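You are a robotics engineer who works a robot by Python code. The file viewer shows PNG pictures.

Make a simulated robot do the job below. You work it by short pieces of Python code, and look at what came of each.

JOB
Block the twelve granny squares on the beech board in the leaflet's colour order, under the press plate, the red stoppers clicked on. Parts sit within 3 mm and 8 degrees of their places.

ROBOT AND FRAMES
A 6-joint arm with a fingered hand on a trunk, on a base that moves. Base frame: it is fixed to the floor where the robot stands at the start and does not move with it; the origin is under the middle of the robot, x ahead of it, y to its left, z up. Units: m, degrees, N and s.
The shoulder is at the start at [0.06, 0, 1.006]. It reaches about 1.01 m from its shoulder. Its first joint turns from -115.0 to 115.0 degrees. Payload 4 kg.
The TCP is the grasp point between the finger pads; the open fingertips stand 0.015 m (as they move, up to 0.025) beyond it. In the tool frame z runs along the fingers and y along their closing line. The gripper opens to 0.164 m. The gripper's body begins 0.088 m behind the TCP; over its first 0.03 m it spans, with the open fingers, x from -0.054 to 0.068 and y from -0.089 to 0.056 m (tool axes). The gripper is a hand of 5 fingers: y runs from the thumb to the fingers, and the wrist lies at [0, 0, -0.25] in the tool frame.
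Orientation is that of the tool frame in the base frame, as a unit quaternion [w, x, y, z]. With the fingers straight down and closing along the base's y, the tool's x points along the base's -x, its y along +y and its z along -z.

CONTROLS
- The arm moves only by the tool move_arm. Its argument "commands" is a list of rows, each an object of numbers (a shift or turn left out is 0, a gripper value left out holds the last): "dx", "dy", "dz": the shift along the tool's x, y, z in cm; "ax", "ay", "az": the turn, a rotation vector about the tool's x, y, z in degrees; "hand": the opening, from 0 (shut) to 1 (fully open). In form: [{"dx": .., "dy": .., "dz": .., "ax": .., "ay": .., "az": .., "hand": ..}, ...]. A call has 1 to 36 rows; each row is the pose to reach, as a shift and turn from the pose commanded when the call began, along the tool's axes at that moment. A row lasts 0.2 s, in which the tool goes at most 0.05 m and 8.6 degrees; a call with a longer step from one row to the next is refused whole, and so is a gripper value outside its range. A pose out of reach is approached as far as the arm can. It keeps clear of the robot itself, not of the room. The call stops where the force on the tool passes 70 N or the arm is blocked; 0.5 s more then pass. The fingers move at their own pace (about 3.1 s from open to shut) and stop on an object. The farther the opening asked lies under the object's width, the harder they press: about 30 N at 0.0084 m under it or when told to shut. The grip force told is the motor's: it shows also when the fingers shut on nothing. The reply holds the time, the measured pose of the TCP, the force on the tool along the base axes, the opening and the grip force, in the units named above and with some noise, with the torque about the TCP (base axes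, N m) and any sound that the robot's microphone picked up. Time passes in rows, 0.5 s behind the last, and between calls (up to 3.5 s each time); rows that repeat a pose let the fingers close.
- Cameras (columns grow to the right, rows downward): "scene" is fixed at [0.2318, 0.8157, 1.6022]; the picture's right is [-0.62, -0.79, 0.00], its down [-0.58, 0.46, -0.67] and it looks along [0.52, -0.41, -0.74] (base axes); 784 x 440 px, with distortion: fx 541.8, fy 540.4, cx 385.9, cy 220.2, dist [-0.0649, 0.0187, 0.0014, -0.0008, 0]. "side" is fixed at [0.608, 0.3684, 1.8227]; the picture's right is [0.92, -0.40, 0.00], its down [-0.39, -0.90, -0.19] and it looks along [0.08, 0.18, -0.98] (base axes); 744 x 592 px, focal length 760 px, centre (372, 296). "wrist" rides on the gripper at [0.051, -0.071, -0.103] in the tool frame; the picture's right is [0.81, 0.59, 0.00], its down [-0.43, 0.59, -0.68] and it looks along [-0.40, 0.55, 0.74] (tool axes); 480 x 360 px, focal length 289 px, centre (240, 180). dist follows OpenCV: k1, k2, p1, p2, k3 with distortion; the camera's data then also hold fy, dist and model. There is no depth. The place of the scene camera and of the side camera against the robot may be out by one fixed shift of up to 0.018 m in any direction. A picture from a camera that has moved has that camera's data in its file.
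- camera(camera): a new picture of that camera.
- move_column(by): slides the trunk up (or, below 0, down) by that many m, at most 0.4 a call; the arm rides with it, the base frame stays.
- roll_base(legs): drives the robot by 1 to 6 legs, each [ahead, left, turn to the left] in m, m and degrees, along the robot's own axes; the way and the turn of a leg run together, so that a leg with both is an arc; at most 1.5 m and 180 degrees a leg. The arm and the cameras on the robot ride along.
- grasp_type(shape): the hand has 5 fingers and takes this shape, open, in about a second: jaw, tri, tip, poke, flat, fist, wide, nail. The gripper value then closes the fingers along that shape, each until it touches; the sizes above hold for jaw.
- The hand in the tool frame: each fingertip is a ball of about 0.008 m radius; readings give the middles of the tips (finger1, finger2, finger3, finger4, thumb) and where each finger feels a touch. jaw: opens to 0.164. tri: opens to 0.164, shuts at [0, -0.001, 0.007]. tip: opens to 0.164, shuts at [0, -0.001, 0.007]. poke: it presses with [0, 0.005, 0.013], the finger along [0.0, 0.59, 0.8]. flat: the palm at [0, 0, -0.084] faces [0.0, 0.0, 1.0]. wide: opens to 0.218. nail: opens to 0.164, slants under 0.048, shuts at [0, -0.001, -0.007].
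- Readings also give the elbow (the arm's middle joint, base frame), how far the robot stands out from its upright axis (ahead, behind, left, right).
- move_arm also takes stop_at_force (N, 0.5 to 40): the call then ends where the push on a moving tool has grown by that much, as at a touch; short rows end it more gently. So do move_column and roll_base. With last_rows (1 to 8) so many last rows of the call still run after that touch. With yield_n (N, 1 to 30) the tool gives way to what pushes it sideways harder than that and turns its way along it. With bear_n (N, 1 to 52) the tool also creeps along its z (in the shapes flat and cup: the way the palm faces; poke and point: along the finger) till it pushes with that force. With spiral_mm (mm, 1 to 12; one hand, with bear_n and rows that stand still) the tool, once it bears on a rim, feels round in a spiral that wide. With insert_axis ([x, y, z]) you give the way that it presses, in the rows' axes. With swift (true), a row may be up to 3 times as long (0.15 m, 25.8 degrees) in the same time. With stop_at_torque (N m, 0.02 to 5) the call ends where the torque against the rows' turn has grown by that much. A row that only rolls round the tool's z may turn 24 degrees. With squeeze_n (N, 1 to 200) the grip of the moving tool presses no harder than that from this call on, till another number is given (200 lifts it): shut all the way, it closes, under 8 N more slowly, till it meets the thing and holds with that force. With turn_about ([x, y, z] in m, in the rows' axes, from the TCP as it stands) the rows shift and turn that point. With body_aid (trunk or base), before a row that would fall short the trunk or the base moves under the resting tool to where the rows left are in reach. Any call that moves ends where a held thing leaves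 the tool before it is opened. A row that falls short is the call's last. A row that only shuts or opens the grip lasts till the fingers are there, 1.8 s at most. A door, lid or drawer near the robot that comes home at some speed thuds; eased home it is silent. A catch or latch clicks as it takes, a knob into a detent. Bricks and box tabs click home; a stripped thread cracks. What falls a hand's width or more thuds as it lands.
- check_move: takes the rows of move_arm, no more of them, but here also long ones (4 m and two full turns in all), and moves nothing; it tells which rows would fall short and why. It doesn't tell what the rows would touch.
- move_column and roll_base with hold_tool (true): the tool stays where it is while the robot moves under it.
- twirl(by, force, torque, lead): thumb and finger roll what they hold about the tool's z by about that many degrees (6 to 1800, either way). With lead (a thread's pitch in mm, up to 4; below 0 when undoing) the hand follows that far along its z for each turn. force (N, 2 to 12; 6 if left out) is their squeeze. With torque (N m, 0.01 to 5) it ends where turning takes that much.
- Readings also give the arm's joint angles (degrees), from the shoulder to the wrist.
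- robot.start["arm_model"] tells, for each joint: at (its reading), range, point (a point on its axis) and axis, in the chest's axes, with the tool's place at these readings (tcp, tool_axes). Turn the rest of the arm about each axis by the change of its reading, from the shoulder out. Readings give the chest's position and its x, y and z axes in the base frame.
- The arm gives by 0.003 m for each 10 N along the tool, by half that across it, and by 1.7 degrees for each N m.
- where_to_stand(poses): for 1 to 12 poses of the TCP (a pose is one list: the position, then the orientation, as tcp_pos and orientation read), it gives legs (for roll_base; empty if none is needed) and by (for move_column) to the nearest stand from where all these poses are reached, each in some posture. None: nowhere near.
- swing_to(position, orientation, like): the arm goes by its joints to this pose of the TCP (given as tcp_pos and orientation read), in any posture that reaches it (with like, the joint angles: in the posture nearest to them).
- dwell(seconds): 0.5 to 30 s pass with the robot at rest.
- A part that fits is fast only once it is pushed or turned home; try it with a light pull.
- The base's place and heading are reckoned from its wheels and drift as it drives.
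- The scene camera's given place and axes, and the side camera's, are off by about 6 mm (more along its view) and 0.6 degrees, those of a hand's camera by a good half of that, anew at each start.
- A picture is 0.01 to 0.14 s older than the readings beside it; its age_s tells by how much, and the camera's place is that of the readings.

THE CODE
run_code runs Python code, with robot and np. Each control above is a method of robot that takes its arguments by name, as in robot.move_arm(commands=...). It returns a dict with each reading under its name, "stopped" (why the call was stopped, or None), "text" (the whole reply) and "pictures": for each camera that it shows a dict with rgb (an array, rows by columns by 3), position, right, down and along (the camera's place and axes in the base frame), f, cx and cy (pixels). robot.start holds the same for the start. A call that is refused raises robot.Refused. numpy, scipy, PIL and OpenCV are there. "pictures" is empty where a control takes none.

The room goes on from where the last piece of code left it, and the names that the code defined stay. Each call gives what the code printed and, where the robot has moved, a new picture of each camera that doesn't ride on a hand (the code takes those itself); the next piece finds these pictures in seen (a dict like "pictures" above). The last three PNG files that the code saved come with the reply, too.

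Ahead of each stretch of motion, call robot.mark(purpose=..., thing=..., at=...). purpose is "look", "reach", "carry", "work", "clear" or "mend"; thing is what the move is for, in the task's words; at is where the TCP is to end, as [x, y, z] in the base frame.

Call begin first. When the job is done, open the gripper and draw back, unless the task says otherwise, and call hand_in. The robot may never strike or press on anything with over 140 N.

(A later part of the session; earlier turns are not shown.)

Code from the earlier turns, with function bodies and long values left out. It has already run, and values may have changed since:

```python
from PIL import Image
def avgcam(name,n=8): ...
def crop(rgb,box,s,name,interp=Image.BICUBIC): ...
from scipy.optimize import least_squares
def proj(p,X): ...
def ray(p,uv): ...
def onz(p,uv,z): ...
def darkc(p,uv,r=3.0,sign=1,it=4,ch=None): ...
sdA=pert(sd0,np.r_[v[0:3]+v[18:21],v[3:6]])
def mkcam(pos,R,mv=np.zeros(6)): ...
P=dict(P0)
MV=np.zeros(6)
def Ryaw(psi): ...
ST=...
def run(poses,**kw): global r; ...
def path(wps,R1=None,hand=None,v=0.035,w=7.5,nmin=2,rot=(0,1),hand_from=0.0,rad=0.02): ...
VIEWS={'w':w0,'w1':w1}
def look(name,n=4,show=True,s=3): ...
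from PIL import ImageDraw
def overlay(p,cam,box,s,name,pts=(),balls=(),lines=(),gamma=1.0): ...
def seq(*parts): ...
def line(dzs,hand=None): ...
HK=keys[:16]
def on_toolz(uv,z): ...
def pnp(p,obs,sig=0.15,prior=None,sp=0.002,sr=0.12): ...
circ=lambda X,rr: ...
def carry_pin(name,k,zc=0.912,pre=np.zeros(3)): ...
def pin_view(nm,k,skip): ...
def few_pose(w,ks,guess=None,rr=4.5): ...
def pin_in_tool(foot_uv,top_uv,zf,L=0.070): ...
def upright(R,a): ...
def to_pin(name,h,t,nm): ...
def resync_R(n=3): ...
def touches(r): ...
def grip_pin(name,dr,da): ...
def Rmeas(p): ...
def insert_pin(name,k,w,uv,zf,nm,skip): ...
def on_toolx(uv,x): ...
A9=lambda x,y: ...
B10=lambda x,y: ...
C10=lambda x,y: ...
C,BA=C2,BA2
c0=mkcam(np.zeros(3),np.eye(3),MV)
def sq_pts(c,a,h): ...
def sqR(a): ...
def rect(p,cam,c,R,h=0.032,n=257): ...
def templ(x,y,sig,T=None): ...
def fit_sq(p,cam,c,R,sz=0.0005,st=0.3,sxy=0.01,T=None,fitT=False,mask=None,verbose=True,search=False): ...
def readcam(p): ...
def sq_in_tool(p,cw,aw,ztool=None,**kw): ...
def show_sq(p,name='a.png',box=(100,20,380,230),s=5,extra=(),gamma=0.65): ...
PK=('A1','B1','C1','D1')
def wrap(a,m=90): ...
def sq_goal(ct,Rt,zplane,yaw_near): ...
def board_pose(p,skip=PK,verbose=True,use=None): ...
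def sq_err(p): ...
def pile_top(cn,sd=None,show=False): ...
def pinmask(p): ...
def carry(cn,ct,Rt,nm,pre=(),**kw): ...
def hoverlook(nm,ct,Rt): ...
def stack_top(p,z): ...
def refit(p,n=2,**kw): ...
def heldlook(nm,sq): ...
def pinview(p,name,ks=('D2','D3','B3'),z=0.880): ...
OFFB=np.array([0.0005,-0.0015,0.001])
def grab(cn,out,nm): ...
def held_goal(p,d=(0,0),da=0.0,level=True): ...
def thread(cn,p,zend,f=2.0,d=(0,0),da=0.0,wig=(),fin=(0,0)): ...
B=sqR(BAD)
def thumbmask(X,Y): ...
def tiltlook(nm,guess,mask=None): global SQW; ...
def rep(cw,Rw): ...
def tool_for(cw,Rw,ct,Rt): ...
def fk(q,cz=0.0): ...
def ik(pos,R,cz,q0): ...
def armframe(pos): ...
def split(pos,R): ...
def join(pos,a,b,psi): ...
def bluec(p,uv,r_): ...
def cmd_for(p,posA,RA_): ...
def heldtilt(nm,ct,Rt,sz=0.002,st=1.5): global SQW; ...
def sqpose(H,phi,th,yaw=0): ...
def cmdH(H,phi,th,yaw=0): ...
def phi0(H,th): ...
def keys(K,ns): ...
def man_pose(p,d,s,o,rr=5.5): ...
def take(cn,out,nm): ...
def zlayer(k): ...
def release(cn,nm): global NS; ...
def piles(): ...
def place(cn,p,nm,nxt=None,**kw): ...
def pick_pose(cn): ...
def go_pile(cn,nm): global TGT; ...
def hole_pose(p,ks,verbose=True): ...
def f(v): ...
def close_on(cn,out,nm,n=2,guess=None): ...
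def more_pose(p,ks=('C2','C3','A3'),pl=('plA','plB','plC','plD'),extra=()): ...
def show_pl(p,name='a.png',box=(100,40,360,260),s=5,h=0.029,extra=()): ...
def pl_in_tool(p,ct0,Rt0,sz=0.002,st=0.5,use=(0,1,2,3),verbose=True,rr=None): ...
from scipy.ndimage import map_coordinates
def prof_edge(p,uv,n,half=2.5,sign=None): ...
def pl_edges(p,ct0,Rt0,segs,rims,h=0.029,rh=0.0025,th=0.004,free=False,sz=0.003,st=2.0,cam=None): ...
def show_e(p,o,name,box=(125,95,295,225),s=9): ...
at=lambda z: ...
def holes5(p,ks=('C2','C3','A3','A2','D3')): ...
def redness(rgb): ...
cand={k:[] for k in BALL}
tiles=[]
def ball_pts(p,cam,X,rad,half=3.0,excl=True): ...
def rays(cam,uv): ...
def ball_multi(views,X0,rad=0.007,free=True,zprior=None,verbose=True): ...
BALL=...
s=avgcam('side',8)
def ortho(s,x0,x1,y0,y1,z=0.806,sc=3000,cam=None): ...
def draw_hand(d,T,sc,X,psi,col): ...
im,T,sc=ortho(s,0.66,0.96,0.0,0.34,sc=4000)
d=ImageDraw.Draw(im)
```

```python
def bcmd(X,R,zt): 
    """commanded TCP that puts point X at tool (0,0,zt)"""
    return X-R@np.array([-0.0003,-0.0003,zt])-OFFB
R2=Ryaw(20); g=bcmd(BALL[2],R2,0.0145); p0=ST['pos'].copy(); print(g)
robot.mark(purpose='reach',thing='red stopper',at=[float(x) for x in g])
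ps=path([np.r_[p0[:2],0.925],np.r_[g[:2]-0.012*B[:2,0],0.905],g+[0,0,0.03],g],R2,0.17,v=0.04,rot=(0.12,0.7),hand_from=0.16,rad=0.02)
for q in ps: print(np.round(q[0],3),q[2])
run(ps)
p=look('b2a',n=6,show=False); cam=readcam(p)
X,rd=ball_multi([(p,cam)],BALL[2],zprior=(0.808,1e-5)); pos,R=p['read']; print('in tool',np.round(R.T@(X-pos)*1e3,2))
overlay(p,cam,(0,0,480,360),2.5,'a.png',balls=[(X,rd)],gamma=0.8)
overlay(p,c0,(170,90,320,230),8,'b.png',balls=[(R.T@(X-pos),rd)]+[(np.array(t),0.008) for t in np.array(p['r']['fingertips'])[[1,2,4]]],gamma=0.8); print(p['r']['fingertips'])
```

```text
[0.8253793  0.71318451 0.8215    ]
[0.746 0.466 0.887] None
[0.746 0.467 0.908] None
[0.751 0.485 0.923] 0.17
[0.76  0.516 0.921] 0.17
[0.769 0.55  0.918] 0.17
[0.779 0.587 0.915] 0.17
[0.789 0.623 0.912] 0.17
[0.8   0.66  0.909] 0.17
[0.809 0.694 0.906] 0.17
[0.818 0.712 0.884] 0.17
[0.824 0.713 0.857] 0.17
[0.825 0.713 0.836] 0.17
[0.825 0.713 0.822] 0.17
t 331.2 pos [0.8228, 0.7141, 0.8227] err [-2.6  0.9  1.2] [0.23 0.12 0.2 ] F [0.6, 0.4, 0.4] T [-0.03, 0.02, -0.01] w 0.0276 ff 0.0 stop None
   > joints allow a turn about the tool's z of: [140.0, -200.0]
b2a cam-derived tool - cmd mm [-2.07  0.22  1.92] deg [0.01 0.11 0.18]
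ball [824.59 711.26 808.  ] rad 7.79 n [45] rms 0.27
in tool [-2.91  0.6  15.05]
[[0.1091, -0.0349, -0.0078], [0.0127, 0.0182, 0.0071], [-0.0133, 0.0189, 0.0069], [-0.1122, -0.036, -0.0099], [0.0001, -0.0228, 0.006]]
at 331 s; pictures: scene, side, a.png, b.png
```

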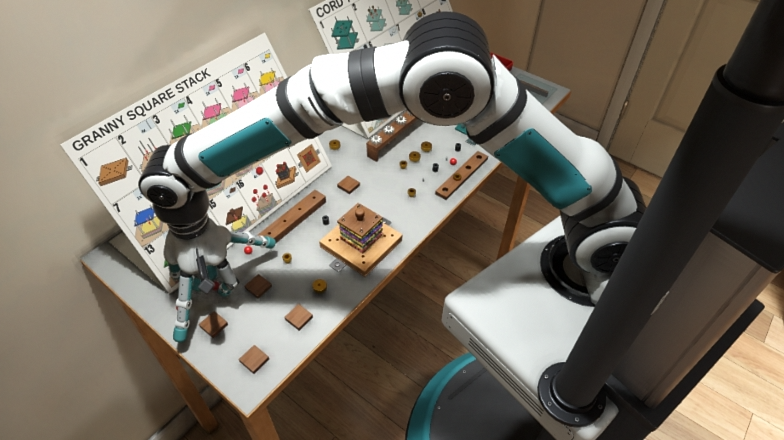

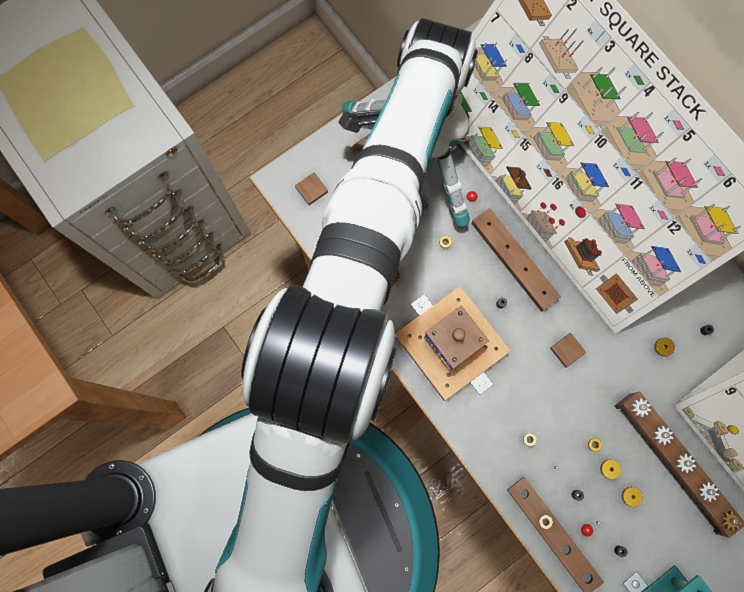

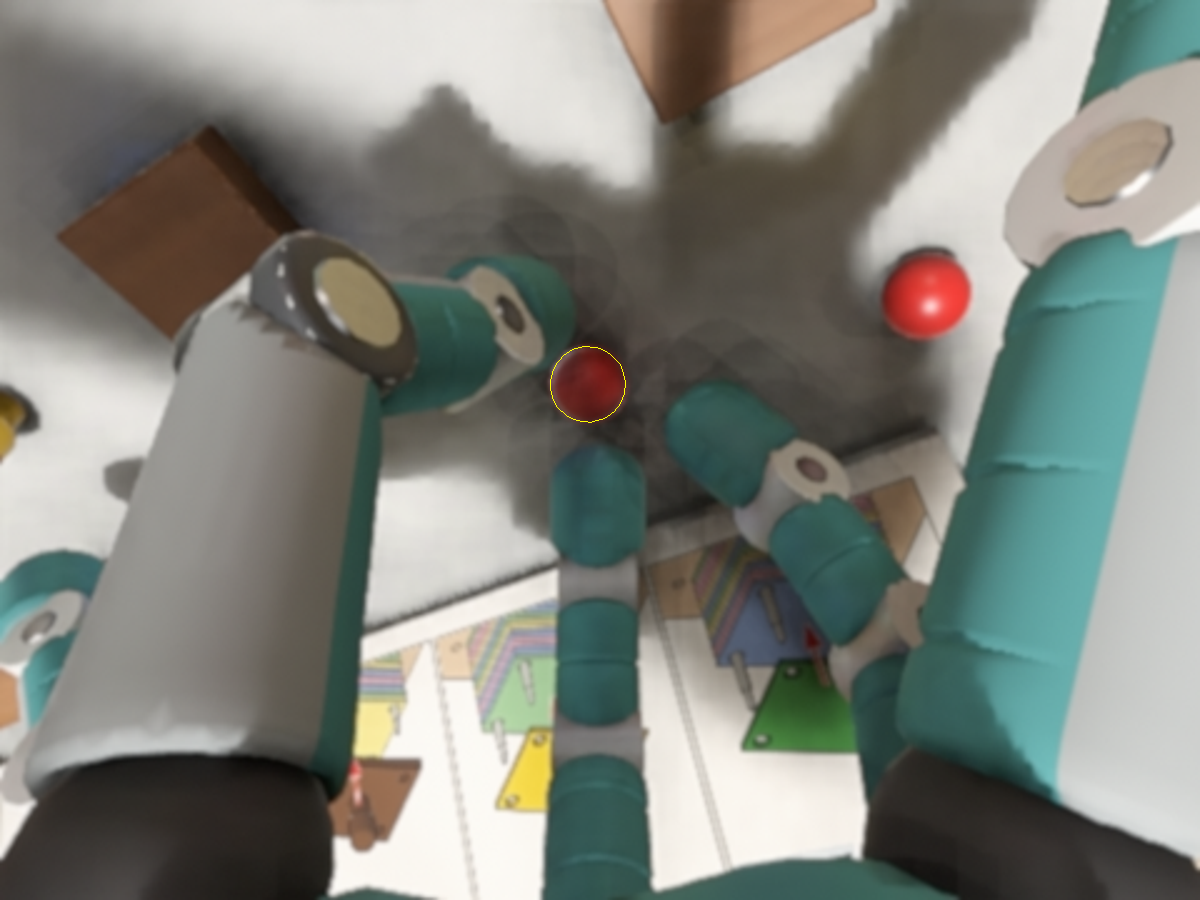

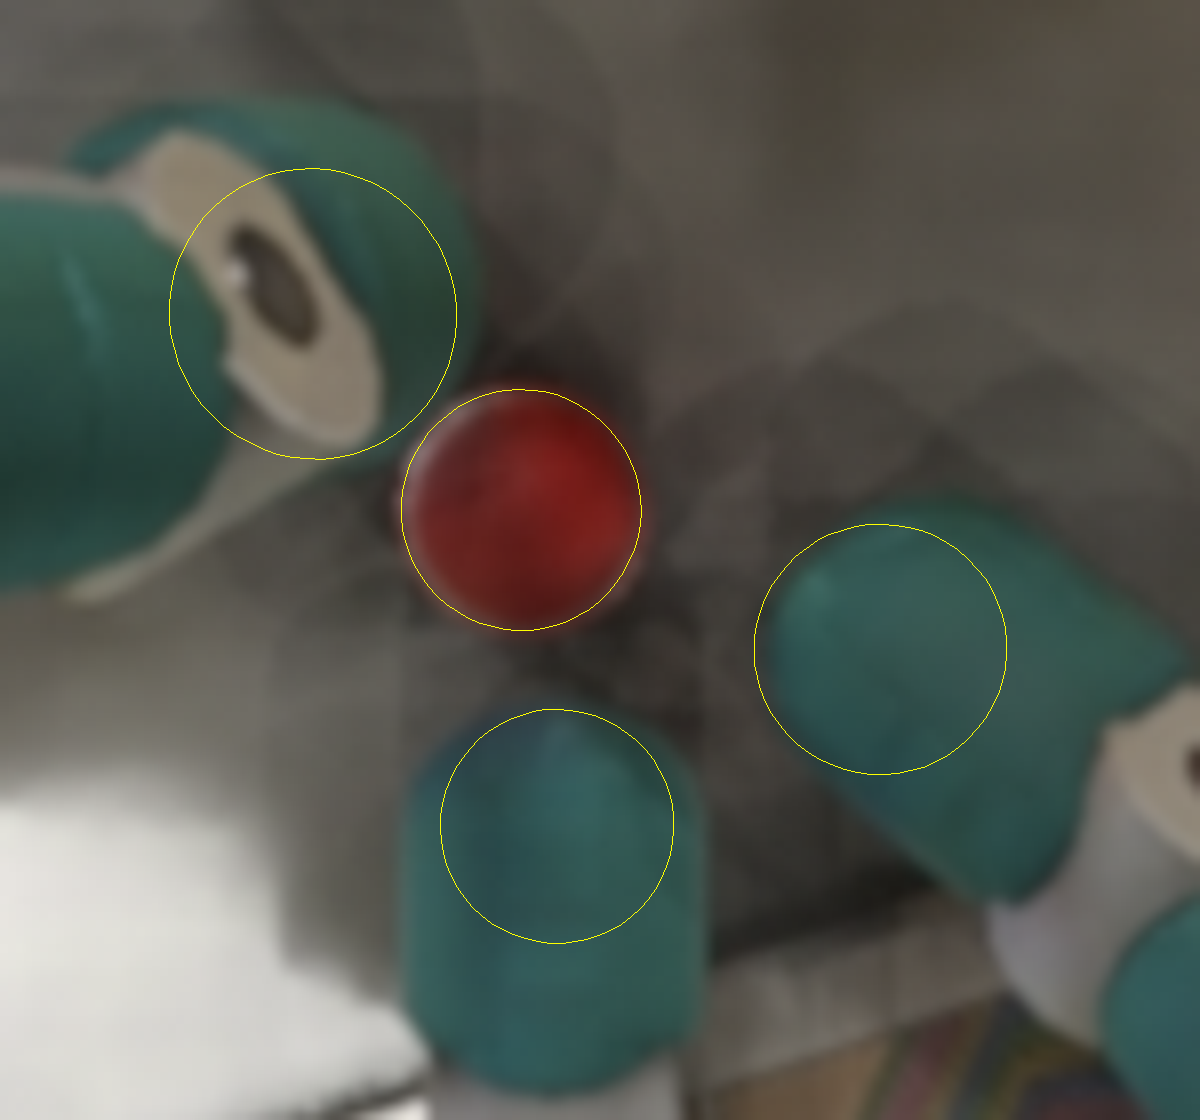

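```python
BT=np.array([-0.0006,0.0004,0.0])
bt=R.T@(X-pos); d=ST['R']@np.r_[(bt-BT)[:2],0]; g=ST['pos']+d
ps=[(g+[0,0,-z],ST['R'],None) for z in (0.003,0.0055,0.007,0.008,0.009,0.010)]
robot.mark(purpose='reach',thing='red stopper',at=[float(x) for x in ps[-1][0]])
run(ps,stop_at_force=1.5)
p=look('b2b',n=6,show=False); cam=readcam(p); pos,R=p['read']
for z in (0.807,0.808,0.809):
    X,rd=ball_multi([(p,cam)],BALL[2],rad=0.0078,zprior=(z,1e-5)); print('in tool',np.round(R.T@(X-pos)*1e3,2))
overlay(p,c0,(170,90,320,230),8,'b.png',balls=[(R.T@(X-pos),rd)]+[(np.array(t),0.008) for t in np.array(p['r']['fingertips'])[[1,2,4]]],gamma=0.6); print(p['r']['fingertips'],ST)
```

```text
t 332.7 pos [0.8256, 0.712, 0.8147] err [-0.8  0.9  3.2] [0.23 0.12 0.2 ] F [-0.5, 0.4, 1.4] T [0.0, 0.01, -0.01] w 0.0275 ff 0.0 stop stopped in row 5: the force on the tool changed by as much as was asked; the commanded pose now lies on the row's line, as far along as the tool got
   > touch: [-, [0.0108, 0.0178, 0.016], [-0.0126, 0.0147, 0.0166], -, -]
   > joints allow a turn about the tool's z of: [140.0, -200.0]
   > stopped in row 5: the force on the tool changed by as much as was asked; the commanded pose now lies on the row's line, as far along as the tool got
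b2b cam-derived tool - cmd mm [ 0.44 -1.08  1.26] deg [0.06 0.01 0.26]
ball [825.4  711.31 807.  ] rad 7.77 n [48] rms 0.27
in tool [-0.02 -0.44  8.33]
ball [824.64 711.53 808.  ] rad 7.71 n [48] rms 0.27
in tool [ 0.45 -1.08  7.33]
ball [823.88 711.74 809.  ] rad 7.64 n [48] rms 0.27
in tool [ 0.91 -1.72  6.33]
[[0.1091, -0.0349, -0.0078], [0.0127, 0.0182, 0.0071], [-0.0133, 0.0189, 0.0069], [-0.1122, -0.0365, -0.011], [0.0001, -0.0228, 0.006]] {'pos': array([0.8256, 0.712 , 0.8147]), 'R': array([[-3.42021391e-01,  9.39692829e-01, -2.05589120e-06],
       [ 9.39694533e-01,  3.42019668e-01, -1.34705901e-06],
       [ 5.62665210e-07,  2.39262710e-06, -1.00000242e+00]]), 'hand': 0.17, 'aim': (array([0.82635668, 0.71108577, 0.8115    ]), array([[-3.42021391e-01,  9.39692829e-01, -2.05589120e-06],
       [ 9.39694533e-01,  3.42019668e-01, -1.34705901e-06],
       [ 5.62665210e-07,  2.39262710e-06, -1.00000242e+00]])), 'zoff': np.float64(0.002580006940090973), 'zend': np.float64(0.8662125982153569)}
at 333 s; pictures: scene, side, b.png
```

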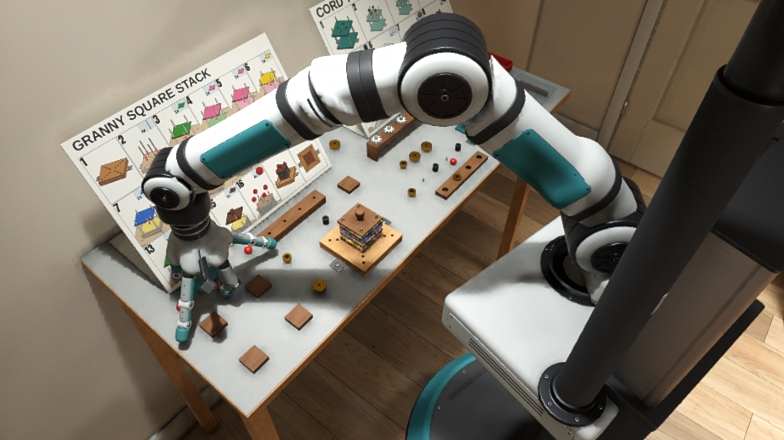

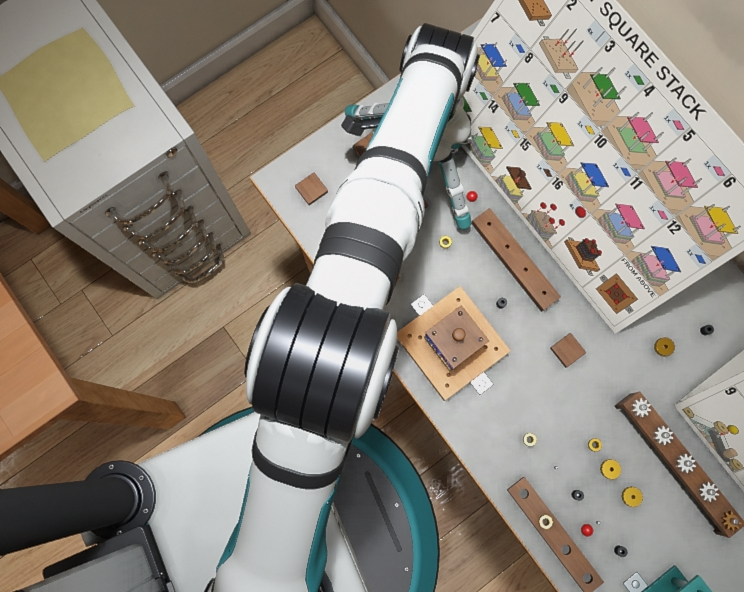

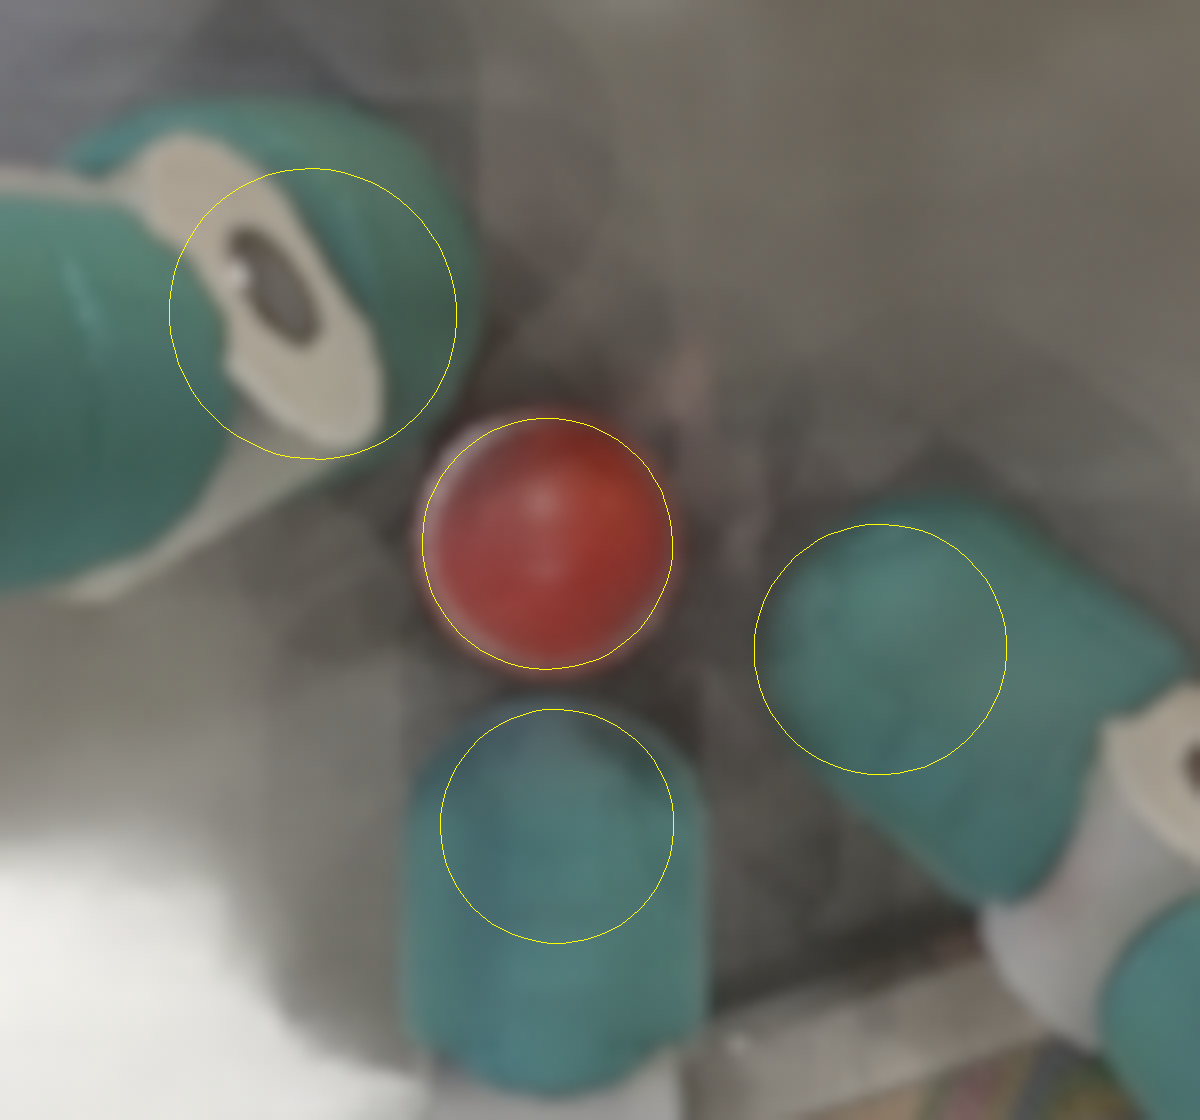

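```python
ST['pos']=np.r_[ST['aim'][0][:2],0.8152-0.0013]; ZTAB=0.8152
g=ST['pos']+ST['R']@[-0.0001,-0.001,-0.0009]
robot.mark(purpose='reach',thing='red stopper',at=[float(x) for x in g])
run([(g,ST['R'],0.17),(g,ST['R'],0.0),(g,ST['R'],0.0)],squeeze_n=6)
p=look('b2c',n=6,show=False); cam=readcam(p); pos,R=p['read']; print(p['r']['fingertips'])
overlay(p,c0,(190,110,300,220),10,'b.png',balls=[(np.array([0,0,0.008]),0.008)]+[(np.array(t),0.008) for t in np.array(p['r']['fingertips'])[[1,2,4]]],gamma=0.6)
```

```text
t 334.5 pos [0.8243, 0.711, 0.8159] err [-1.2  0.4  1.1] [0.23 0.12 0.2 ] F [-0.1, -0.7, -0.2] T [0.0, 0.02, 0.0] w 0.0113 ff 6.6 stop None
   > mean force: [0.02, 0.27, 0.15]
   > touch: [-, [0.005, 0.005, 0.0079], [-0.0031, 0.007, 0.0086], -, [-0.0007, -0.006, 0.0084]]
   > joints allow a turn about the tool's z of: [140.0, -200.0]
b2c cam-derived tool - cmd mm [-0.24  0.34  0.8 ] deg [-0.    0.13  0.25]
[[0.1007, -0.0326, 0.0], [0.0078, 0.0096, 0.0067], [-0.0088, 0.0119, 0.0056], [-0.101, -0.0333, -0.0015], [0.0, -0.0134, 0.0059]]
at 334 s; pictures: scene, side, b.png
```

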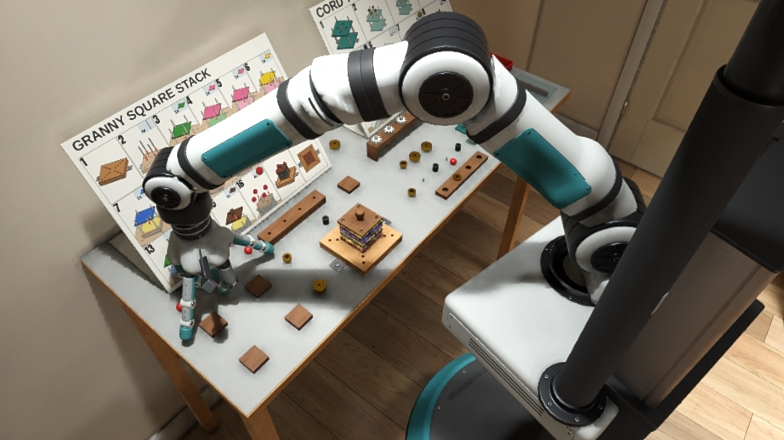

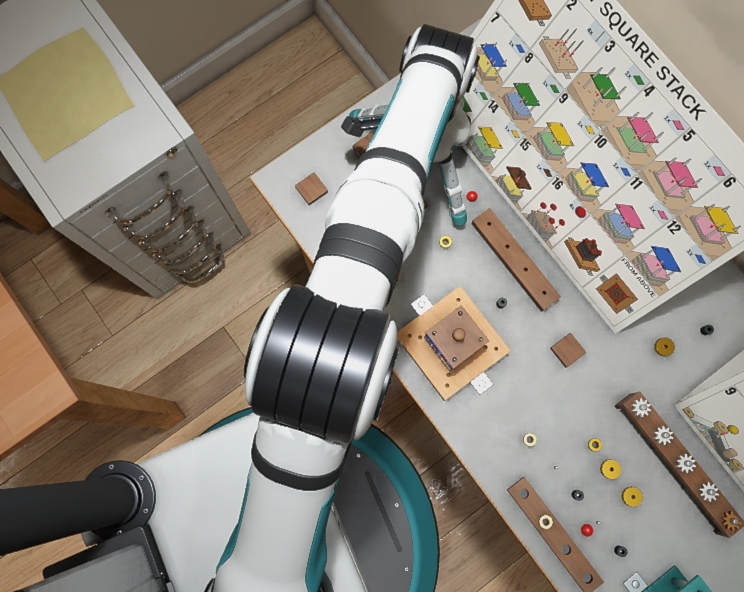

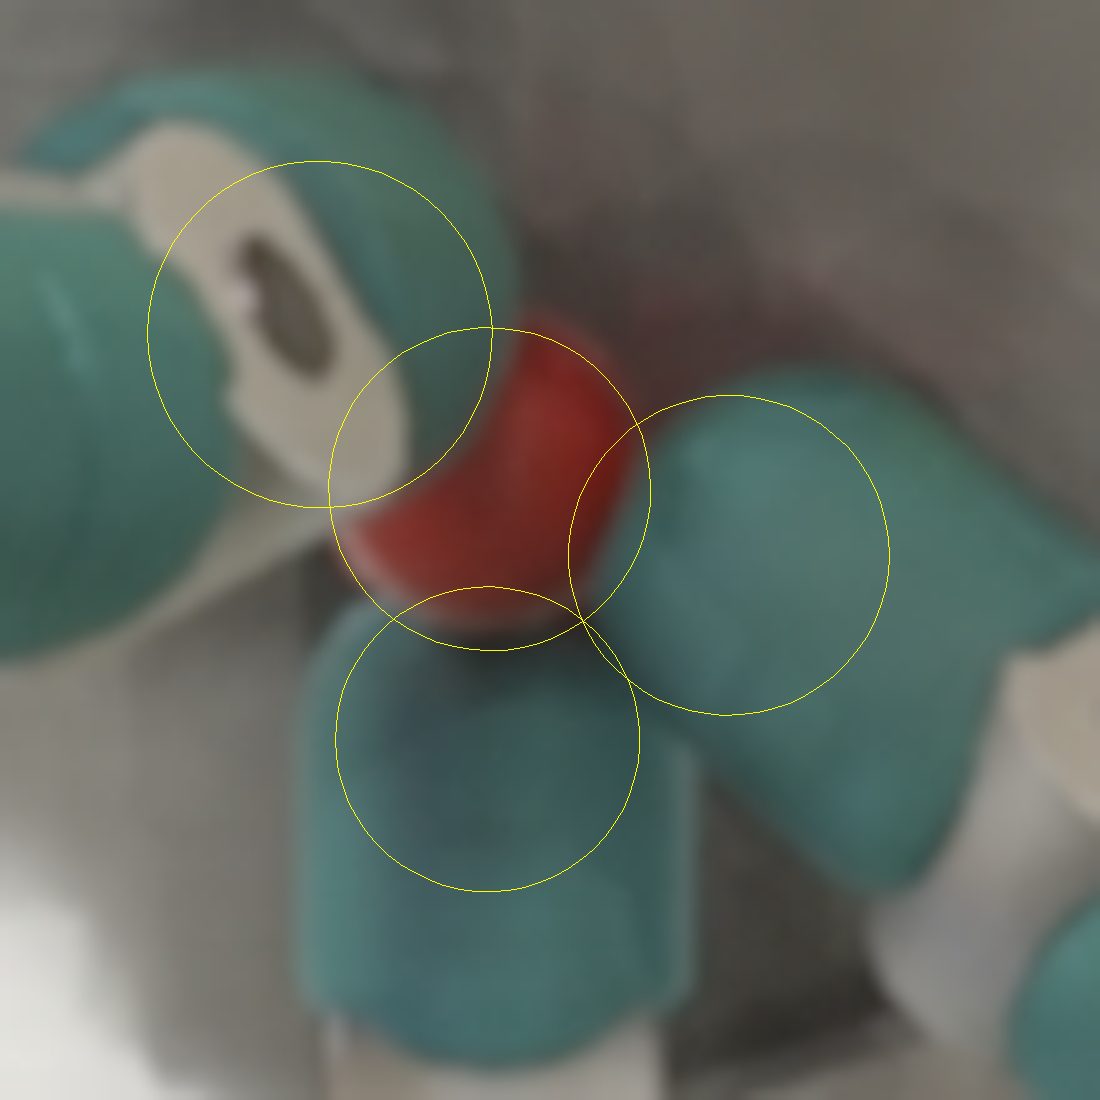

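```python
def ball_edge(p,cam,X,rad,arcs,half=2.5):
    """sub-pixel points on the given arcs (degrees in the picture, 0 right, 90 down) by redness"""
    D=p['rgb'][...,0].astype(float)-0.5*(p['rgb'][...,1]+p['rgb'][...,2]); c=proj(cam,X)[0]
    rp=rad*289/np.dot(X-cam['position'],cam['along']); out=[]
    for a0,a1 in arcs:
        for th in np.radians(np.arange(a0,a1+0.1,5)):
            e=np.array([np.cos(th),np.sin(th)]); t=np.arange(rp-half-2.5,rp+half+2.51,0.1); q=c+t[:,None]*e
            s=map_coordinates(D,[q[:,1]-0.5,q[:,0]-0.5],order=3); g=np.convolve(-np.gradient(s),np.ones(11)/11,'same'); g[:25]=-9; g[-25:]=-9; i=np.argmax(g)
            if g[i]>0.25: out.append(q[i])
    return np.array(out)
pc_=p
robot.mark(purpose='carry',thing='red stopper',at=[float(x) for x in ST['pos']+[0,0,0.003]])
run(line([0.001,0.003]))
p=look('b2d',n=6,show=False); print(p['r']['fingertips'])
for q,nm in ((pc_,'a.png'),(p,'b.png')): overlay(q,c0,(205,125,275,195),12,nm,balls=[(np.array([0,0,0.0095]),0.008)],gamma=0.6)
Image.fromarray(np.hstack([np.array(Image.open(n)) for n in ('a.png','b.png')])).save('a.png')
```

```text
t 335.4 pos [0.8249, 0.7093, 0.8204] err [-0.6 -1.3  2.6] [0.23 0.12 0.2 ] F [-0.5, -0.1, -0.5] T [0.01, 0.0, 0.03] w 0.0114 ff 6.4 stop None
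   > touch: [-, [0.0045, 0.0054, 0.008], [-0.0044, 0.007, 0.0071], -, [-0.0012, -0.0072, 0.0083]]
   > joints allow a turn about the tool's z of: [140.0, -200.0]
b2d cam-derived tool - cmd mm [-0.16 -1.98  1.02] deg [0.15 0.07 0.19]
[[0.0952, -0.0315, 0.0031], [0.0078, 0.0096, 0.0067], [-0.0088, 0.0119, 0.0056], [-0.0882, -0.0295, 0.0056], [0.0, -0.0134, 0.0059]]
at 335 s; pictures: scene, side, b.png, a.png
```

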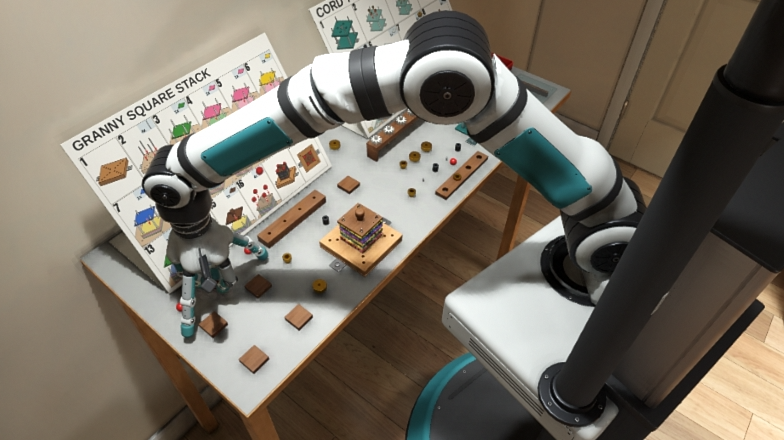

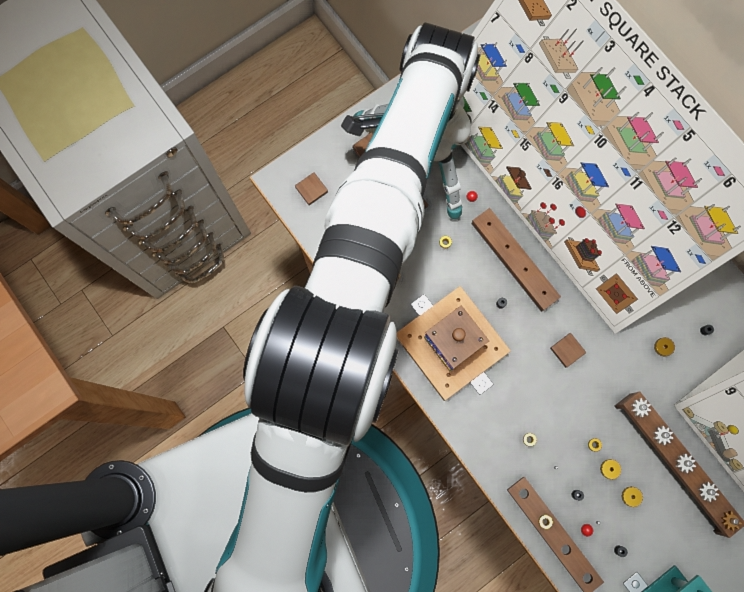

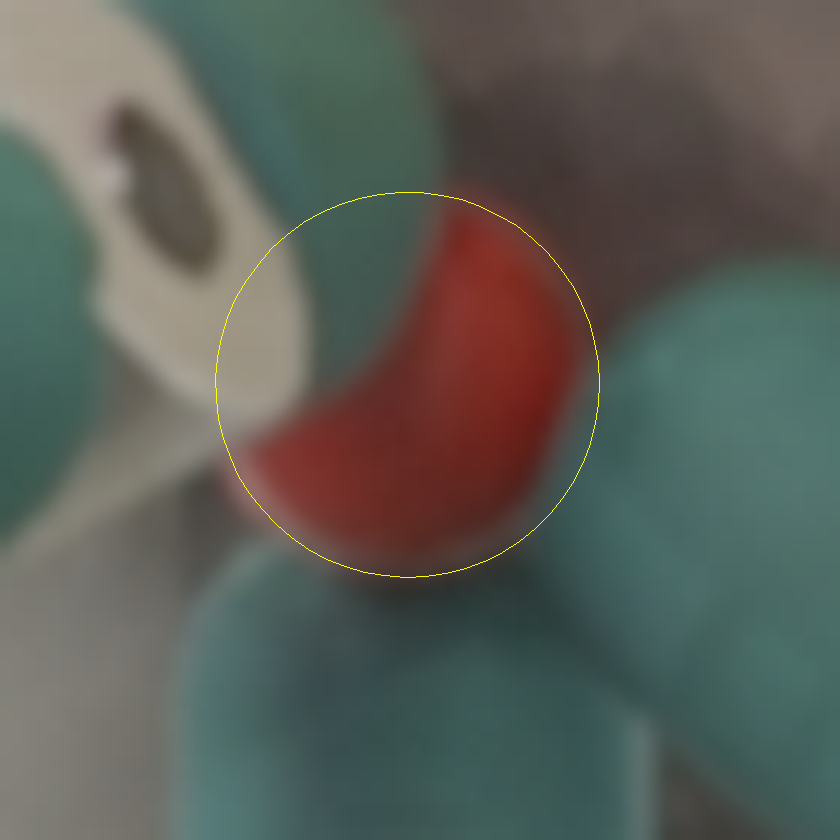

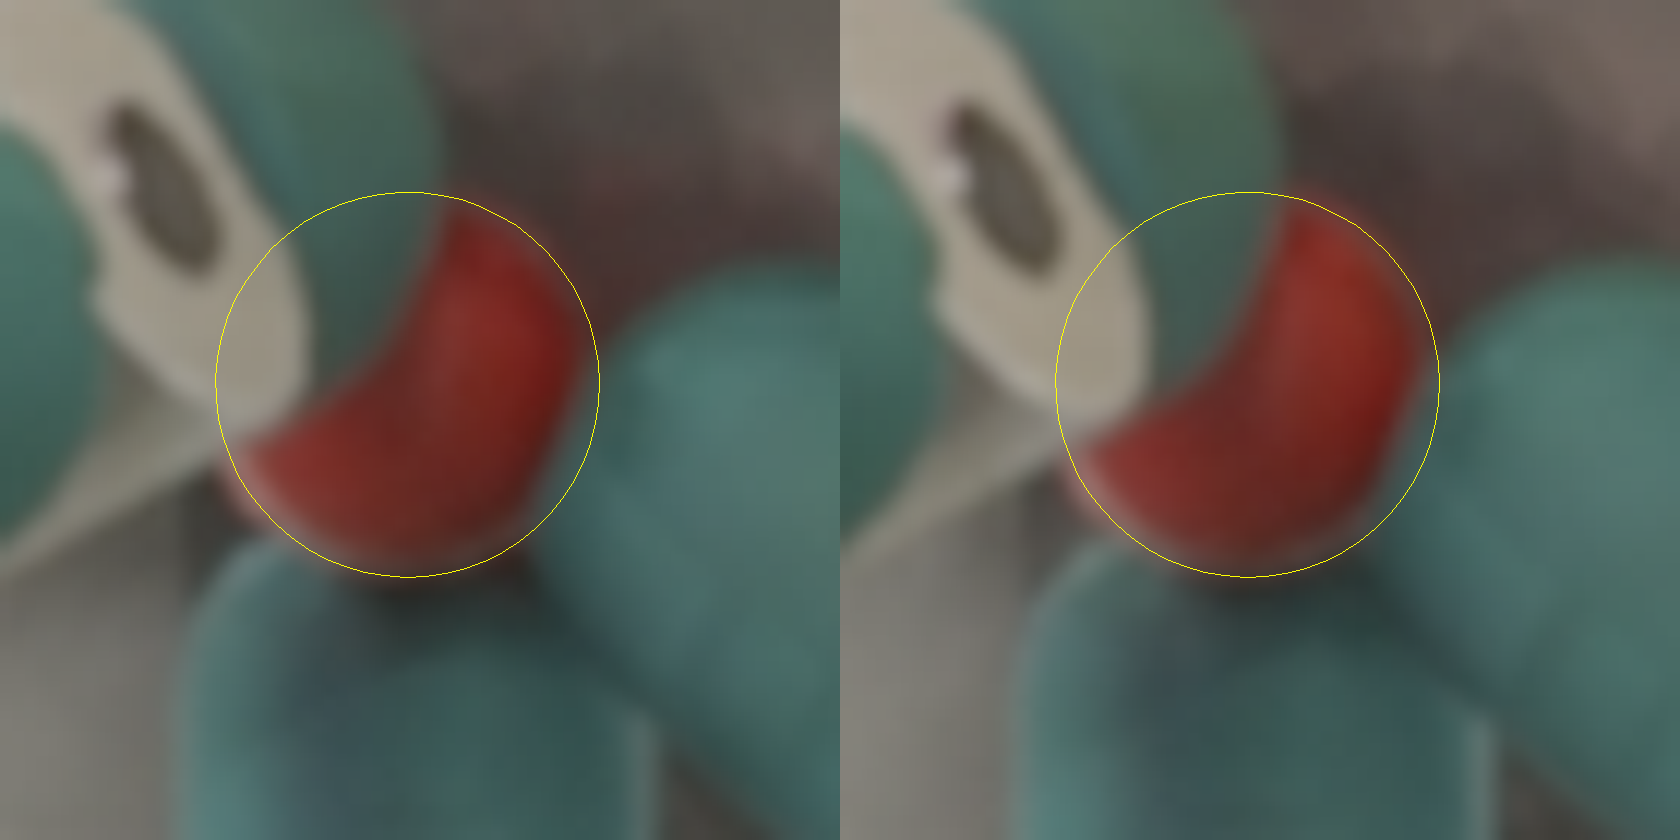

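```python
BIN=np.array([-0.0002,0.0,0.0095])
PSI={'A1':-10,'B1':38,'C1':-50,'D1':72}
def ball_carry(pin,nm,bin_,pre=(0.006,0.015),via=()):
    R=Ryaw(PSI[pin]); g=np.r_[P[pin][:2],0.8915]-R@bin_-OFFB; p0=ST['pos'].copy()
    robot.mark(purpose='carry',thing='red stopper',at=[float(x) for x in g])
    run(seq(lambda:line(list(pre)),lambda:path([np.r_[p0[:2],0.895]]+list(via)+[np.r_[g[:2]+(p0-g)[:2]*0.04,0.924],g+[0,0,0.007]],R,None,v=0.038,rot=(0.2,0.85),rad=0.025),lambda:line([-0.0045,-0.007])))
    p=look(nm,n=8,show=False); readcam(p); board_pose(p); return p
def hover_show(p,pin,bin_,name='a.png',box=(100,0,400,260),s=5):
    pos,R=p['fit']; X=pos+R@bin_
    print('ball - pin (u,v,z) mm',np.round(B.T@(X-np.r_[P[pin][:2],0.880])*1e3,2))
    h=0.029; L=[[np.r_[C[:2],0.8714]+B@[x*h,y*h,0] for x,y in((1,1),(-1,1),(-1,-1),(1,-1),(1,1))]]+[[np.r_[P[k][:2],0.8714],np.r_[P[k][:2],0.880]] for k in PK]
    overlay(p,p['cam'],box,s,name,pts=[P[k] for k in HK if k[1] in '23']+[np.r_[P[k][:2],0.880] for k in PK],lines=L,balls=[(X,0.008)],gamma=0.6)
p=ball_carry('B1','b2e',BIN); hover_show(p,'B1',BIN)
```

```text
t 339.0 pos [0.7744, 0.4358, 0.9011] err [ 0.6 -0.3  1.1] [ 0.16 -0.2   0.2 ] F [-0.8, -0.3, -0.1] T [0.0, -0.05, -0.02] w 0.0113 ff 5.8 stop None
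   > touch: [-, [0.006, 0.0057, 0.0078], [-0.0044, 0.007, 0.0089], -, [-0.001, -0.0069, 0.0087]]
   > joints allow a turn about the tool's z of: [180.0, -160.0]
b2e cam-derived tool - cmd mm [ 1.95 -0.9   1.19] deg [ 0.01 -0.32  0.24]
too few holes
ball - pin (u,v,z) mm [ 1.02  0.69 11.65]
at 339 s; pictures: scene, side, a.png
```

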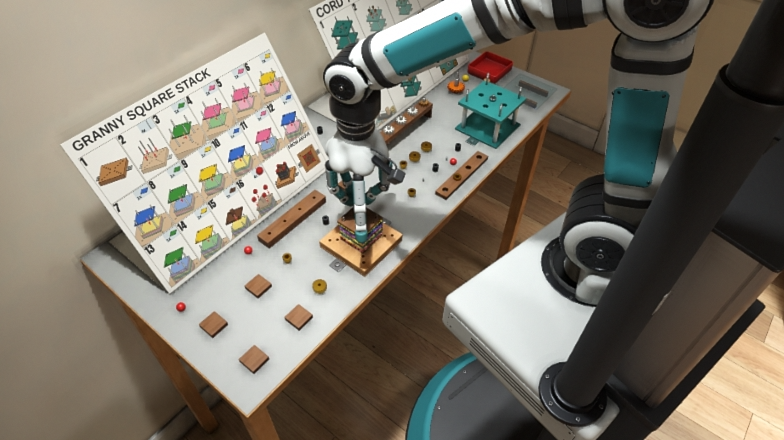

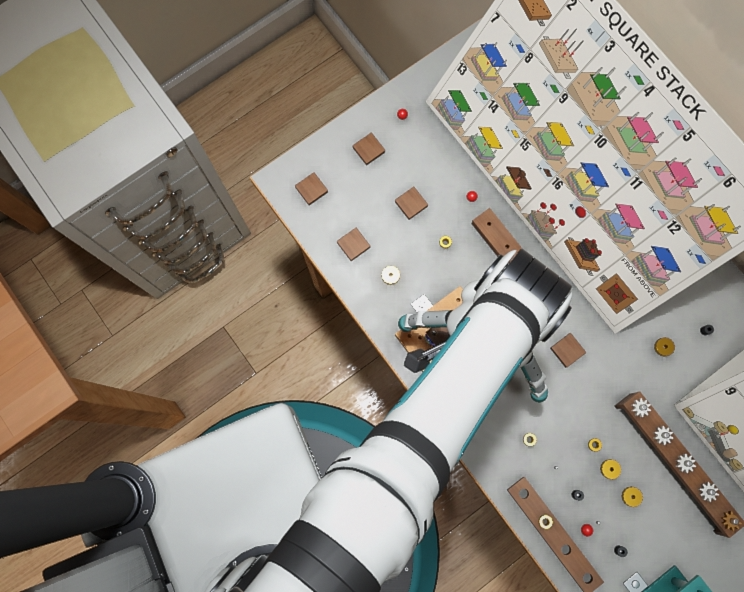

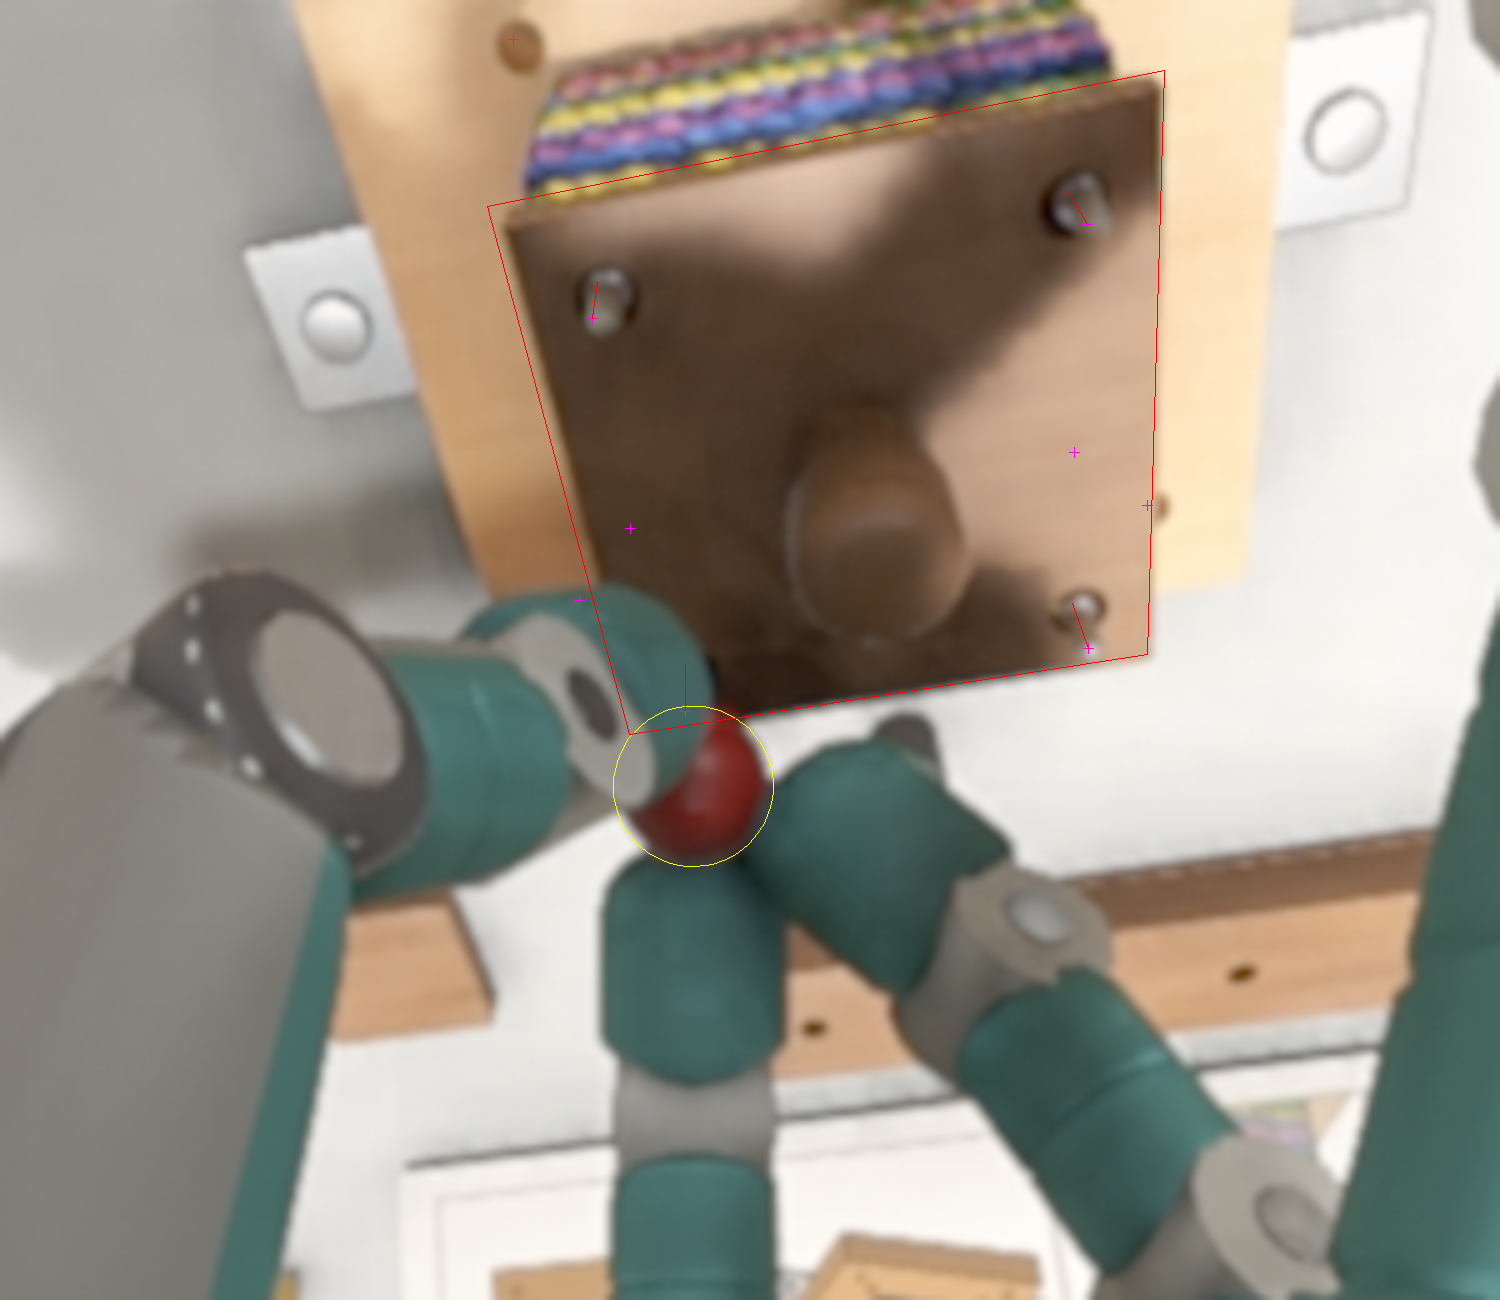

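```python
print({k:np.round(v,4).tolist() for k,v in P.items() if k not in HK})
def pin_tiles(p,ks,name='a.png',s=16,half=13,cam=None):
    cam=cam or p['cam']; ims=[]; boxes={}
    for k in ks:
        X=np.r_[P[k][:2],0.876] if k in PK else P[k]; u,v=proj(cam,X)[0]; u=int(round(u)); v=int(round(v)); box=(u-half,v-half,u+half,v+half); boxes[k]=box[:2]
        t=np.linspace(0,6.3,40); circ=lambda z,rr:np.r_[P[k][:2],z]+rr*np.c_[np.cos(t),np.sin(t),0*t]
        if k in PK: overlay(p,cam,box,s,'t.png',balls=[(np.r_[P[k][:2],0.8785],0.0015)],lines=[circ(0.8712,0.0028),circ(0.872,0.002)],gamma=0.6)
        else: overlay(p,cam,box,s,'t.png',lines=[circ(P[k][2],0.0025)],gamma=0.8)
        ims.append(np.array(Image.open('t.png')))
    print(boxes); return np.hstack(ims)
pe=VIEWS['pe']; holes5(pe,('C2','C3','A3','A2','D3'))
pf=VIEWS['pf']; pf['cam']=mkcam(*pf['read'],MV); holes5(pf,('A3','A2','D3'))
a=pin_tiles(pf,('A1','C1','D1','B1')); b=pin_tiles(p,('A1','C1','D1','C2'))
Image.fromarray(np.vstack([a,b])).save('a.png')
```

```text
{'ball1': [0.8225, 0.7787, 0.8084], 'ball2': [0.8257, 0.7115, 0.8081], 'ball3': [0.8615, 0.6271, 0.8087], 'ball4': [0.8068, 0.1617, 0.8089], 'plA': [0.9056, 0.4004, 0.8171], 'plB': [0.9165, 0.3598, 0.8179], 'plC': [0.8766, 0.3488, 0.8168], 'plD': [0.8654, 0.3893, 0.8166], 'knob': [0.8915, 0.3746, 0.833], 'h1': [0.8636, 0.5788, 0.8187], 'h2': [0.8724, 0.5395, 0.8203], 'h3': [0.8813, 0.5007, 0.8198], 'h4': [0.8899, 0.4618, 0.8196], 't1': [0.8634, 0.5783, 0.8792], 't2': [0.8726, 0.5395, 0.8798], 't3': [0.8811, 0.5004, 0.8796], 't4': [0.8893, 0.4619, 0.88], 'gA': [0.6882, 0.6628, 0.823], 'gB': [0.7003, 0.6224, 0.8225], 'gC': [0.66, 0.6106, 0.8228], 'gD': [0.648, 0.651, 0.8233], 'pA': [0.6793, 0.7524, 0.8239], 'pB': [0.6927, 0.7128, 0.8231], 'pC': [0.6529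, 0.6992, 0.8241], 'pD': [0.6394, 0.7395, 0.8237], 'yA': [0.7616, 0.7709, 0.8232], 'yB': [0.7822, 0.7341, 0.823], 'yC': [0.7457, 0.7137, 0.823], 'yD': [0.7252, 0.7508, 0.8227], 'bA': [0.7871, 0.6828, 0.8231], 'bB': [0.799, 0.6425, 0.8232], 'bC': [0.7586, 0.6306, 0.8229], 'bD': [0.7469, 0.6711, 0.8229], 'tabcorner': [0.5884, 0.7816, 0.7979], 'leafL': [0.8615, 0.7831, 0.8066], 'leafR': [0.957, 0.3743, 0.8049], 'gearw': [0.7115, 0.5688, 0.8145], 'peg1': [0.8052, 0.2482, 0.8079], 'peg2': [0.824, 0.164, 0.8071], 'tab1': [0.7344, 0.5149, 0.8042], 'tab2': [0.7634, 0.3847, 0.8053], 'cornB': [0.8151, 0.4091, 0.819], 'cornA': [0.7906, 0.5161, 0.8182], 'gear2': [1.0077, 0.3314, 0.8146]}
-cmd [ 0.77 -1.86  1.48] rot [ 0.15 -0.22  0.2 ] [[-0.0, -0.0], [0.3, 0.3], [-0.1, 1.0], [0.0, -0.1], [-0.1, -1.1]]
-cmd [-0.08 -1.85  1.55] rot [ 0.16 -0.2   0.13] [[-0.1, 1.7], [0.2, -0.3], [-0.0, -0.1]]
{'A1': (250, 186), 'C1': (138, 141), 'D1': (226, 121), 'B1': (175, 198)}
{'A1': (303, 112), 'C1': (206, 47), 'D1': (303, 29), 'C2': (190, -5)}
at 339 s; pictures: t.png, a.png
```

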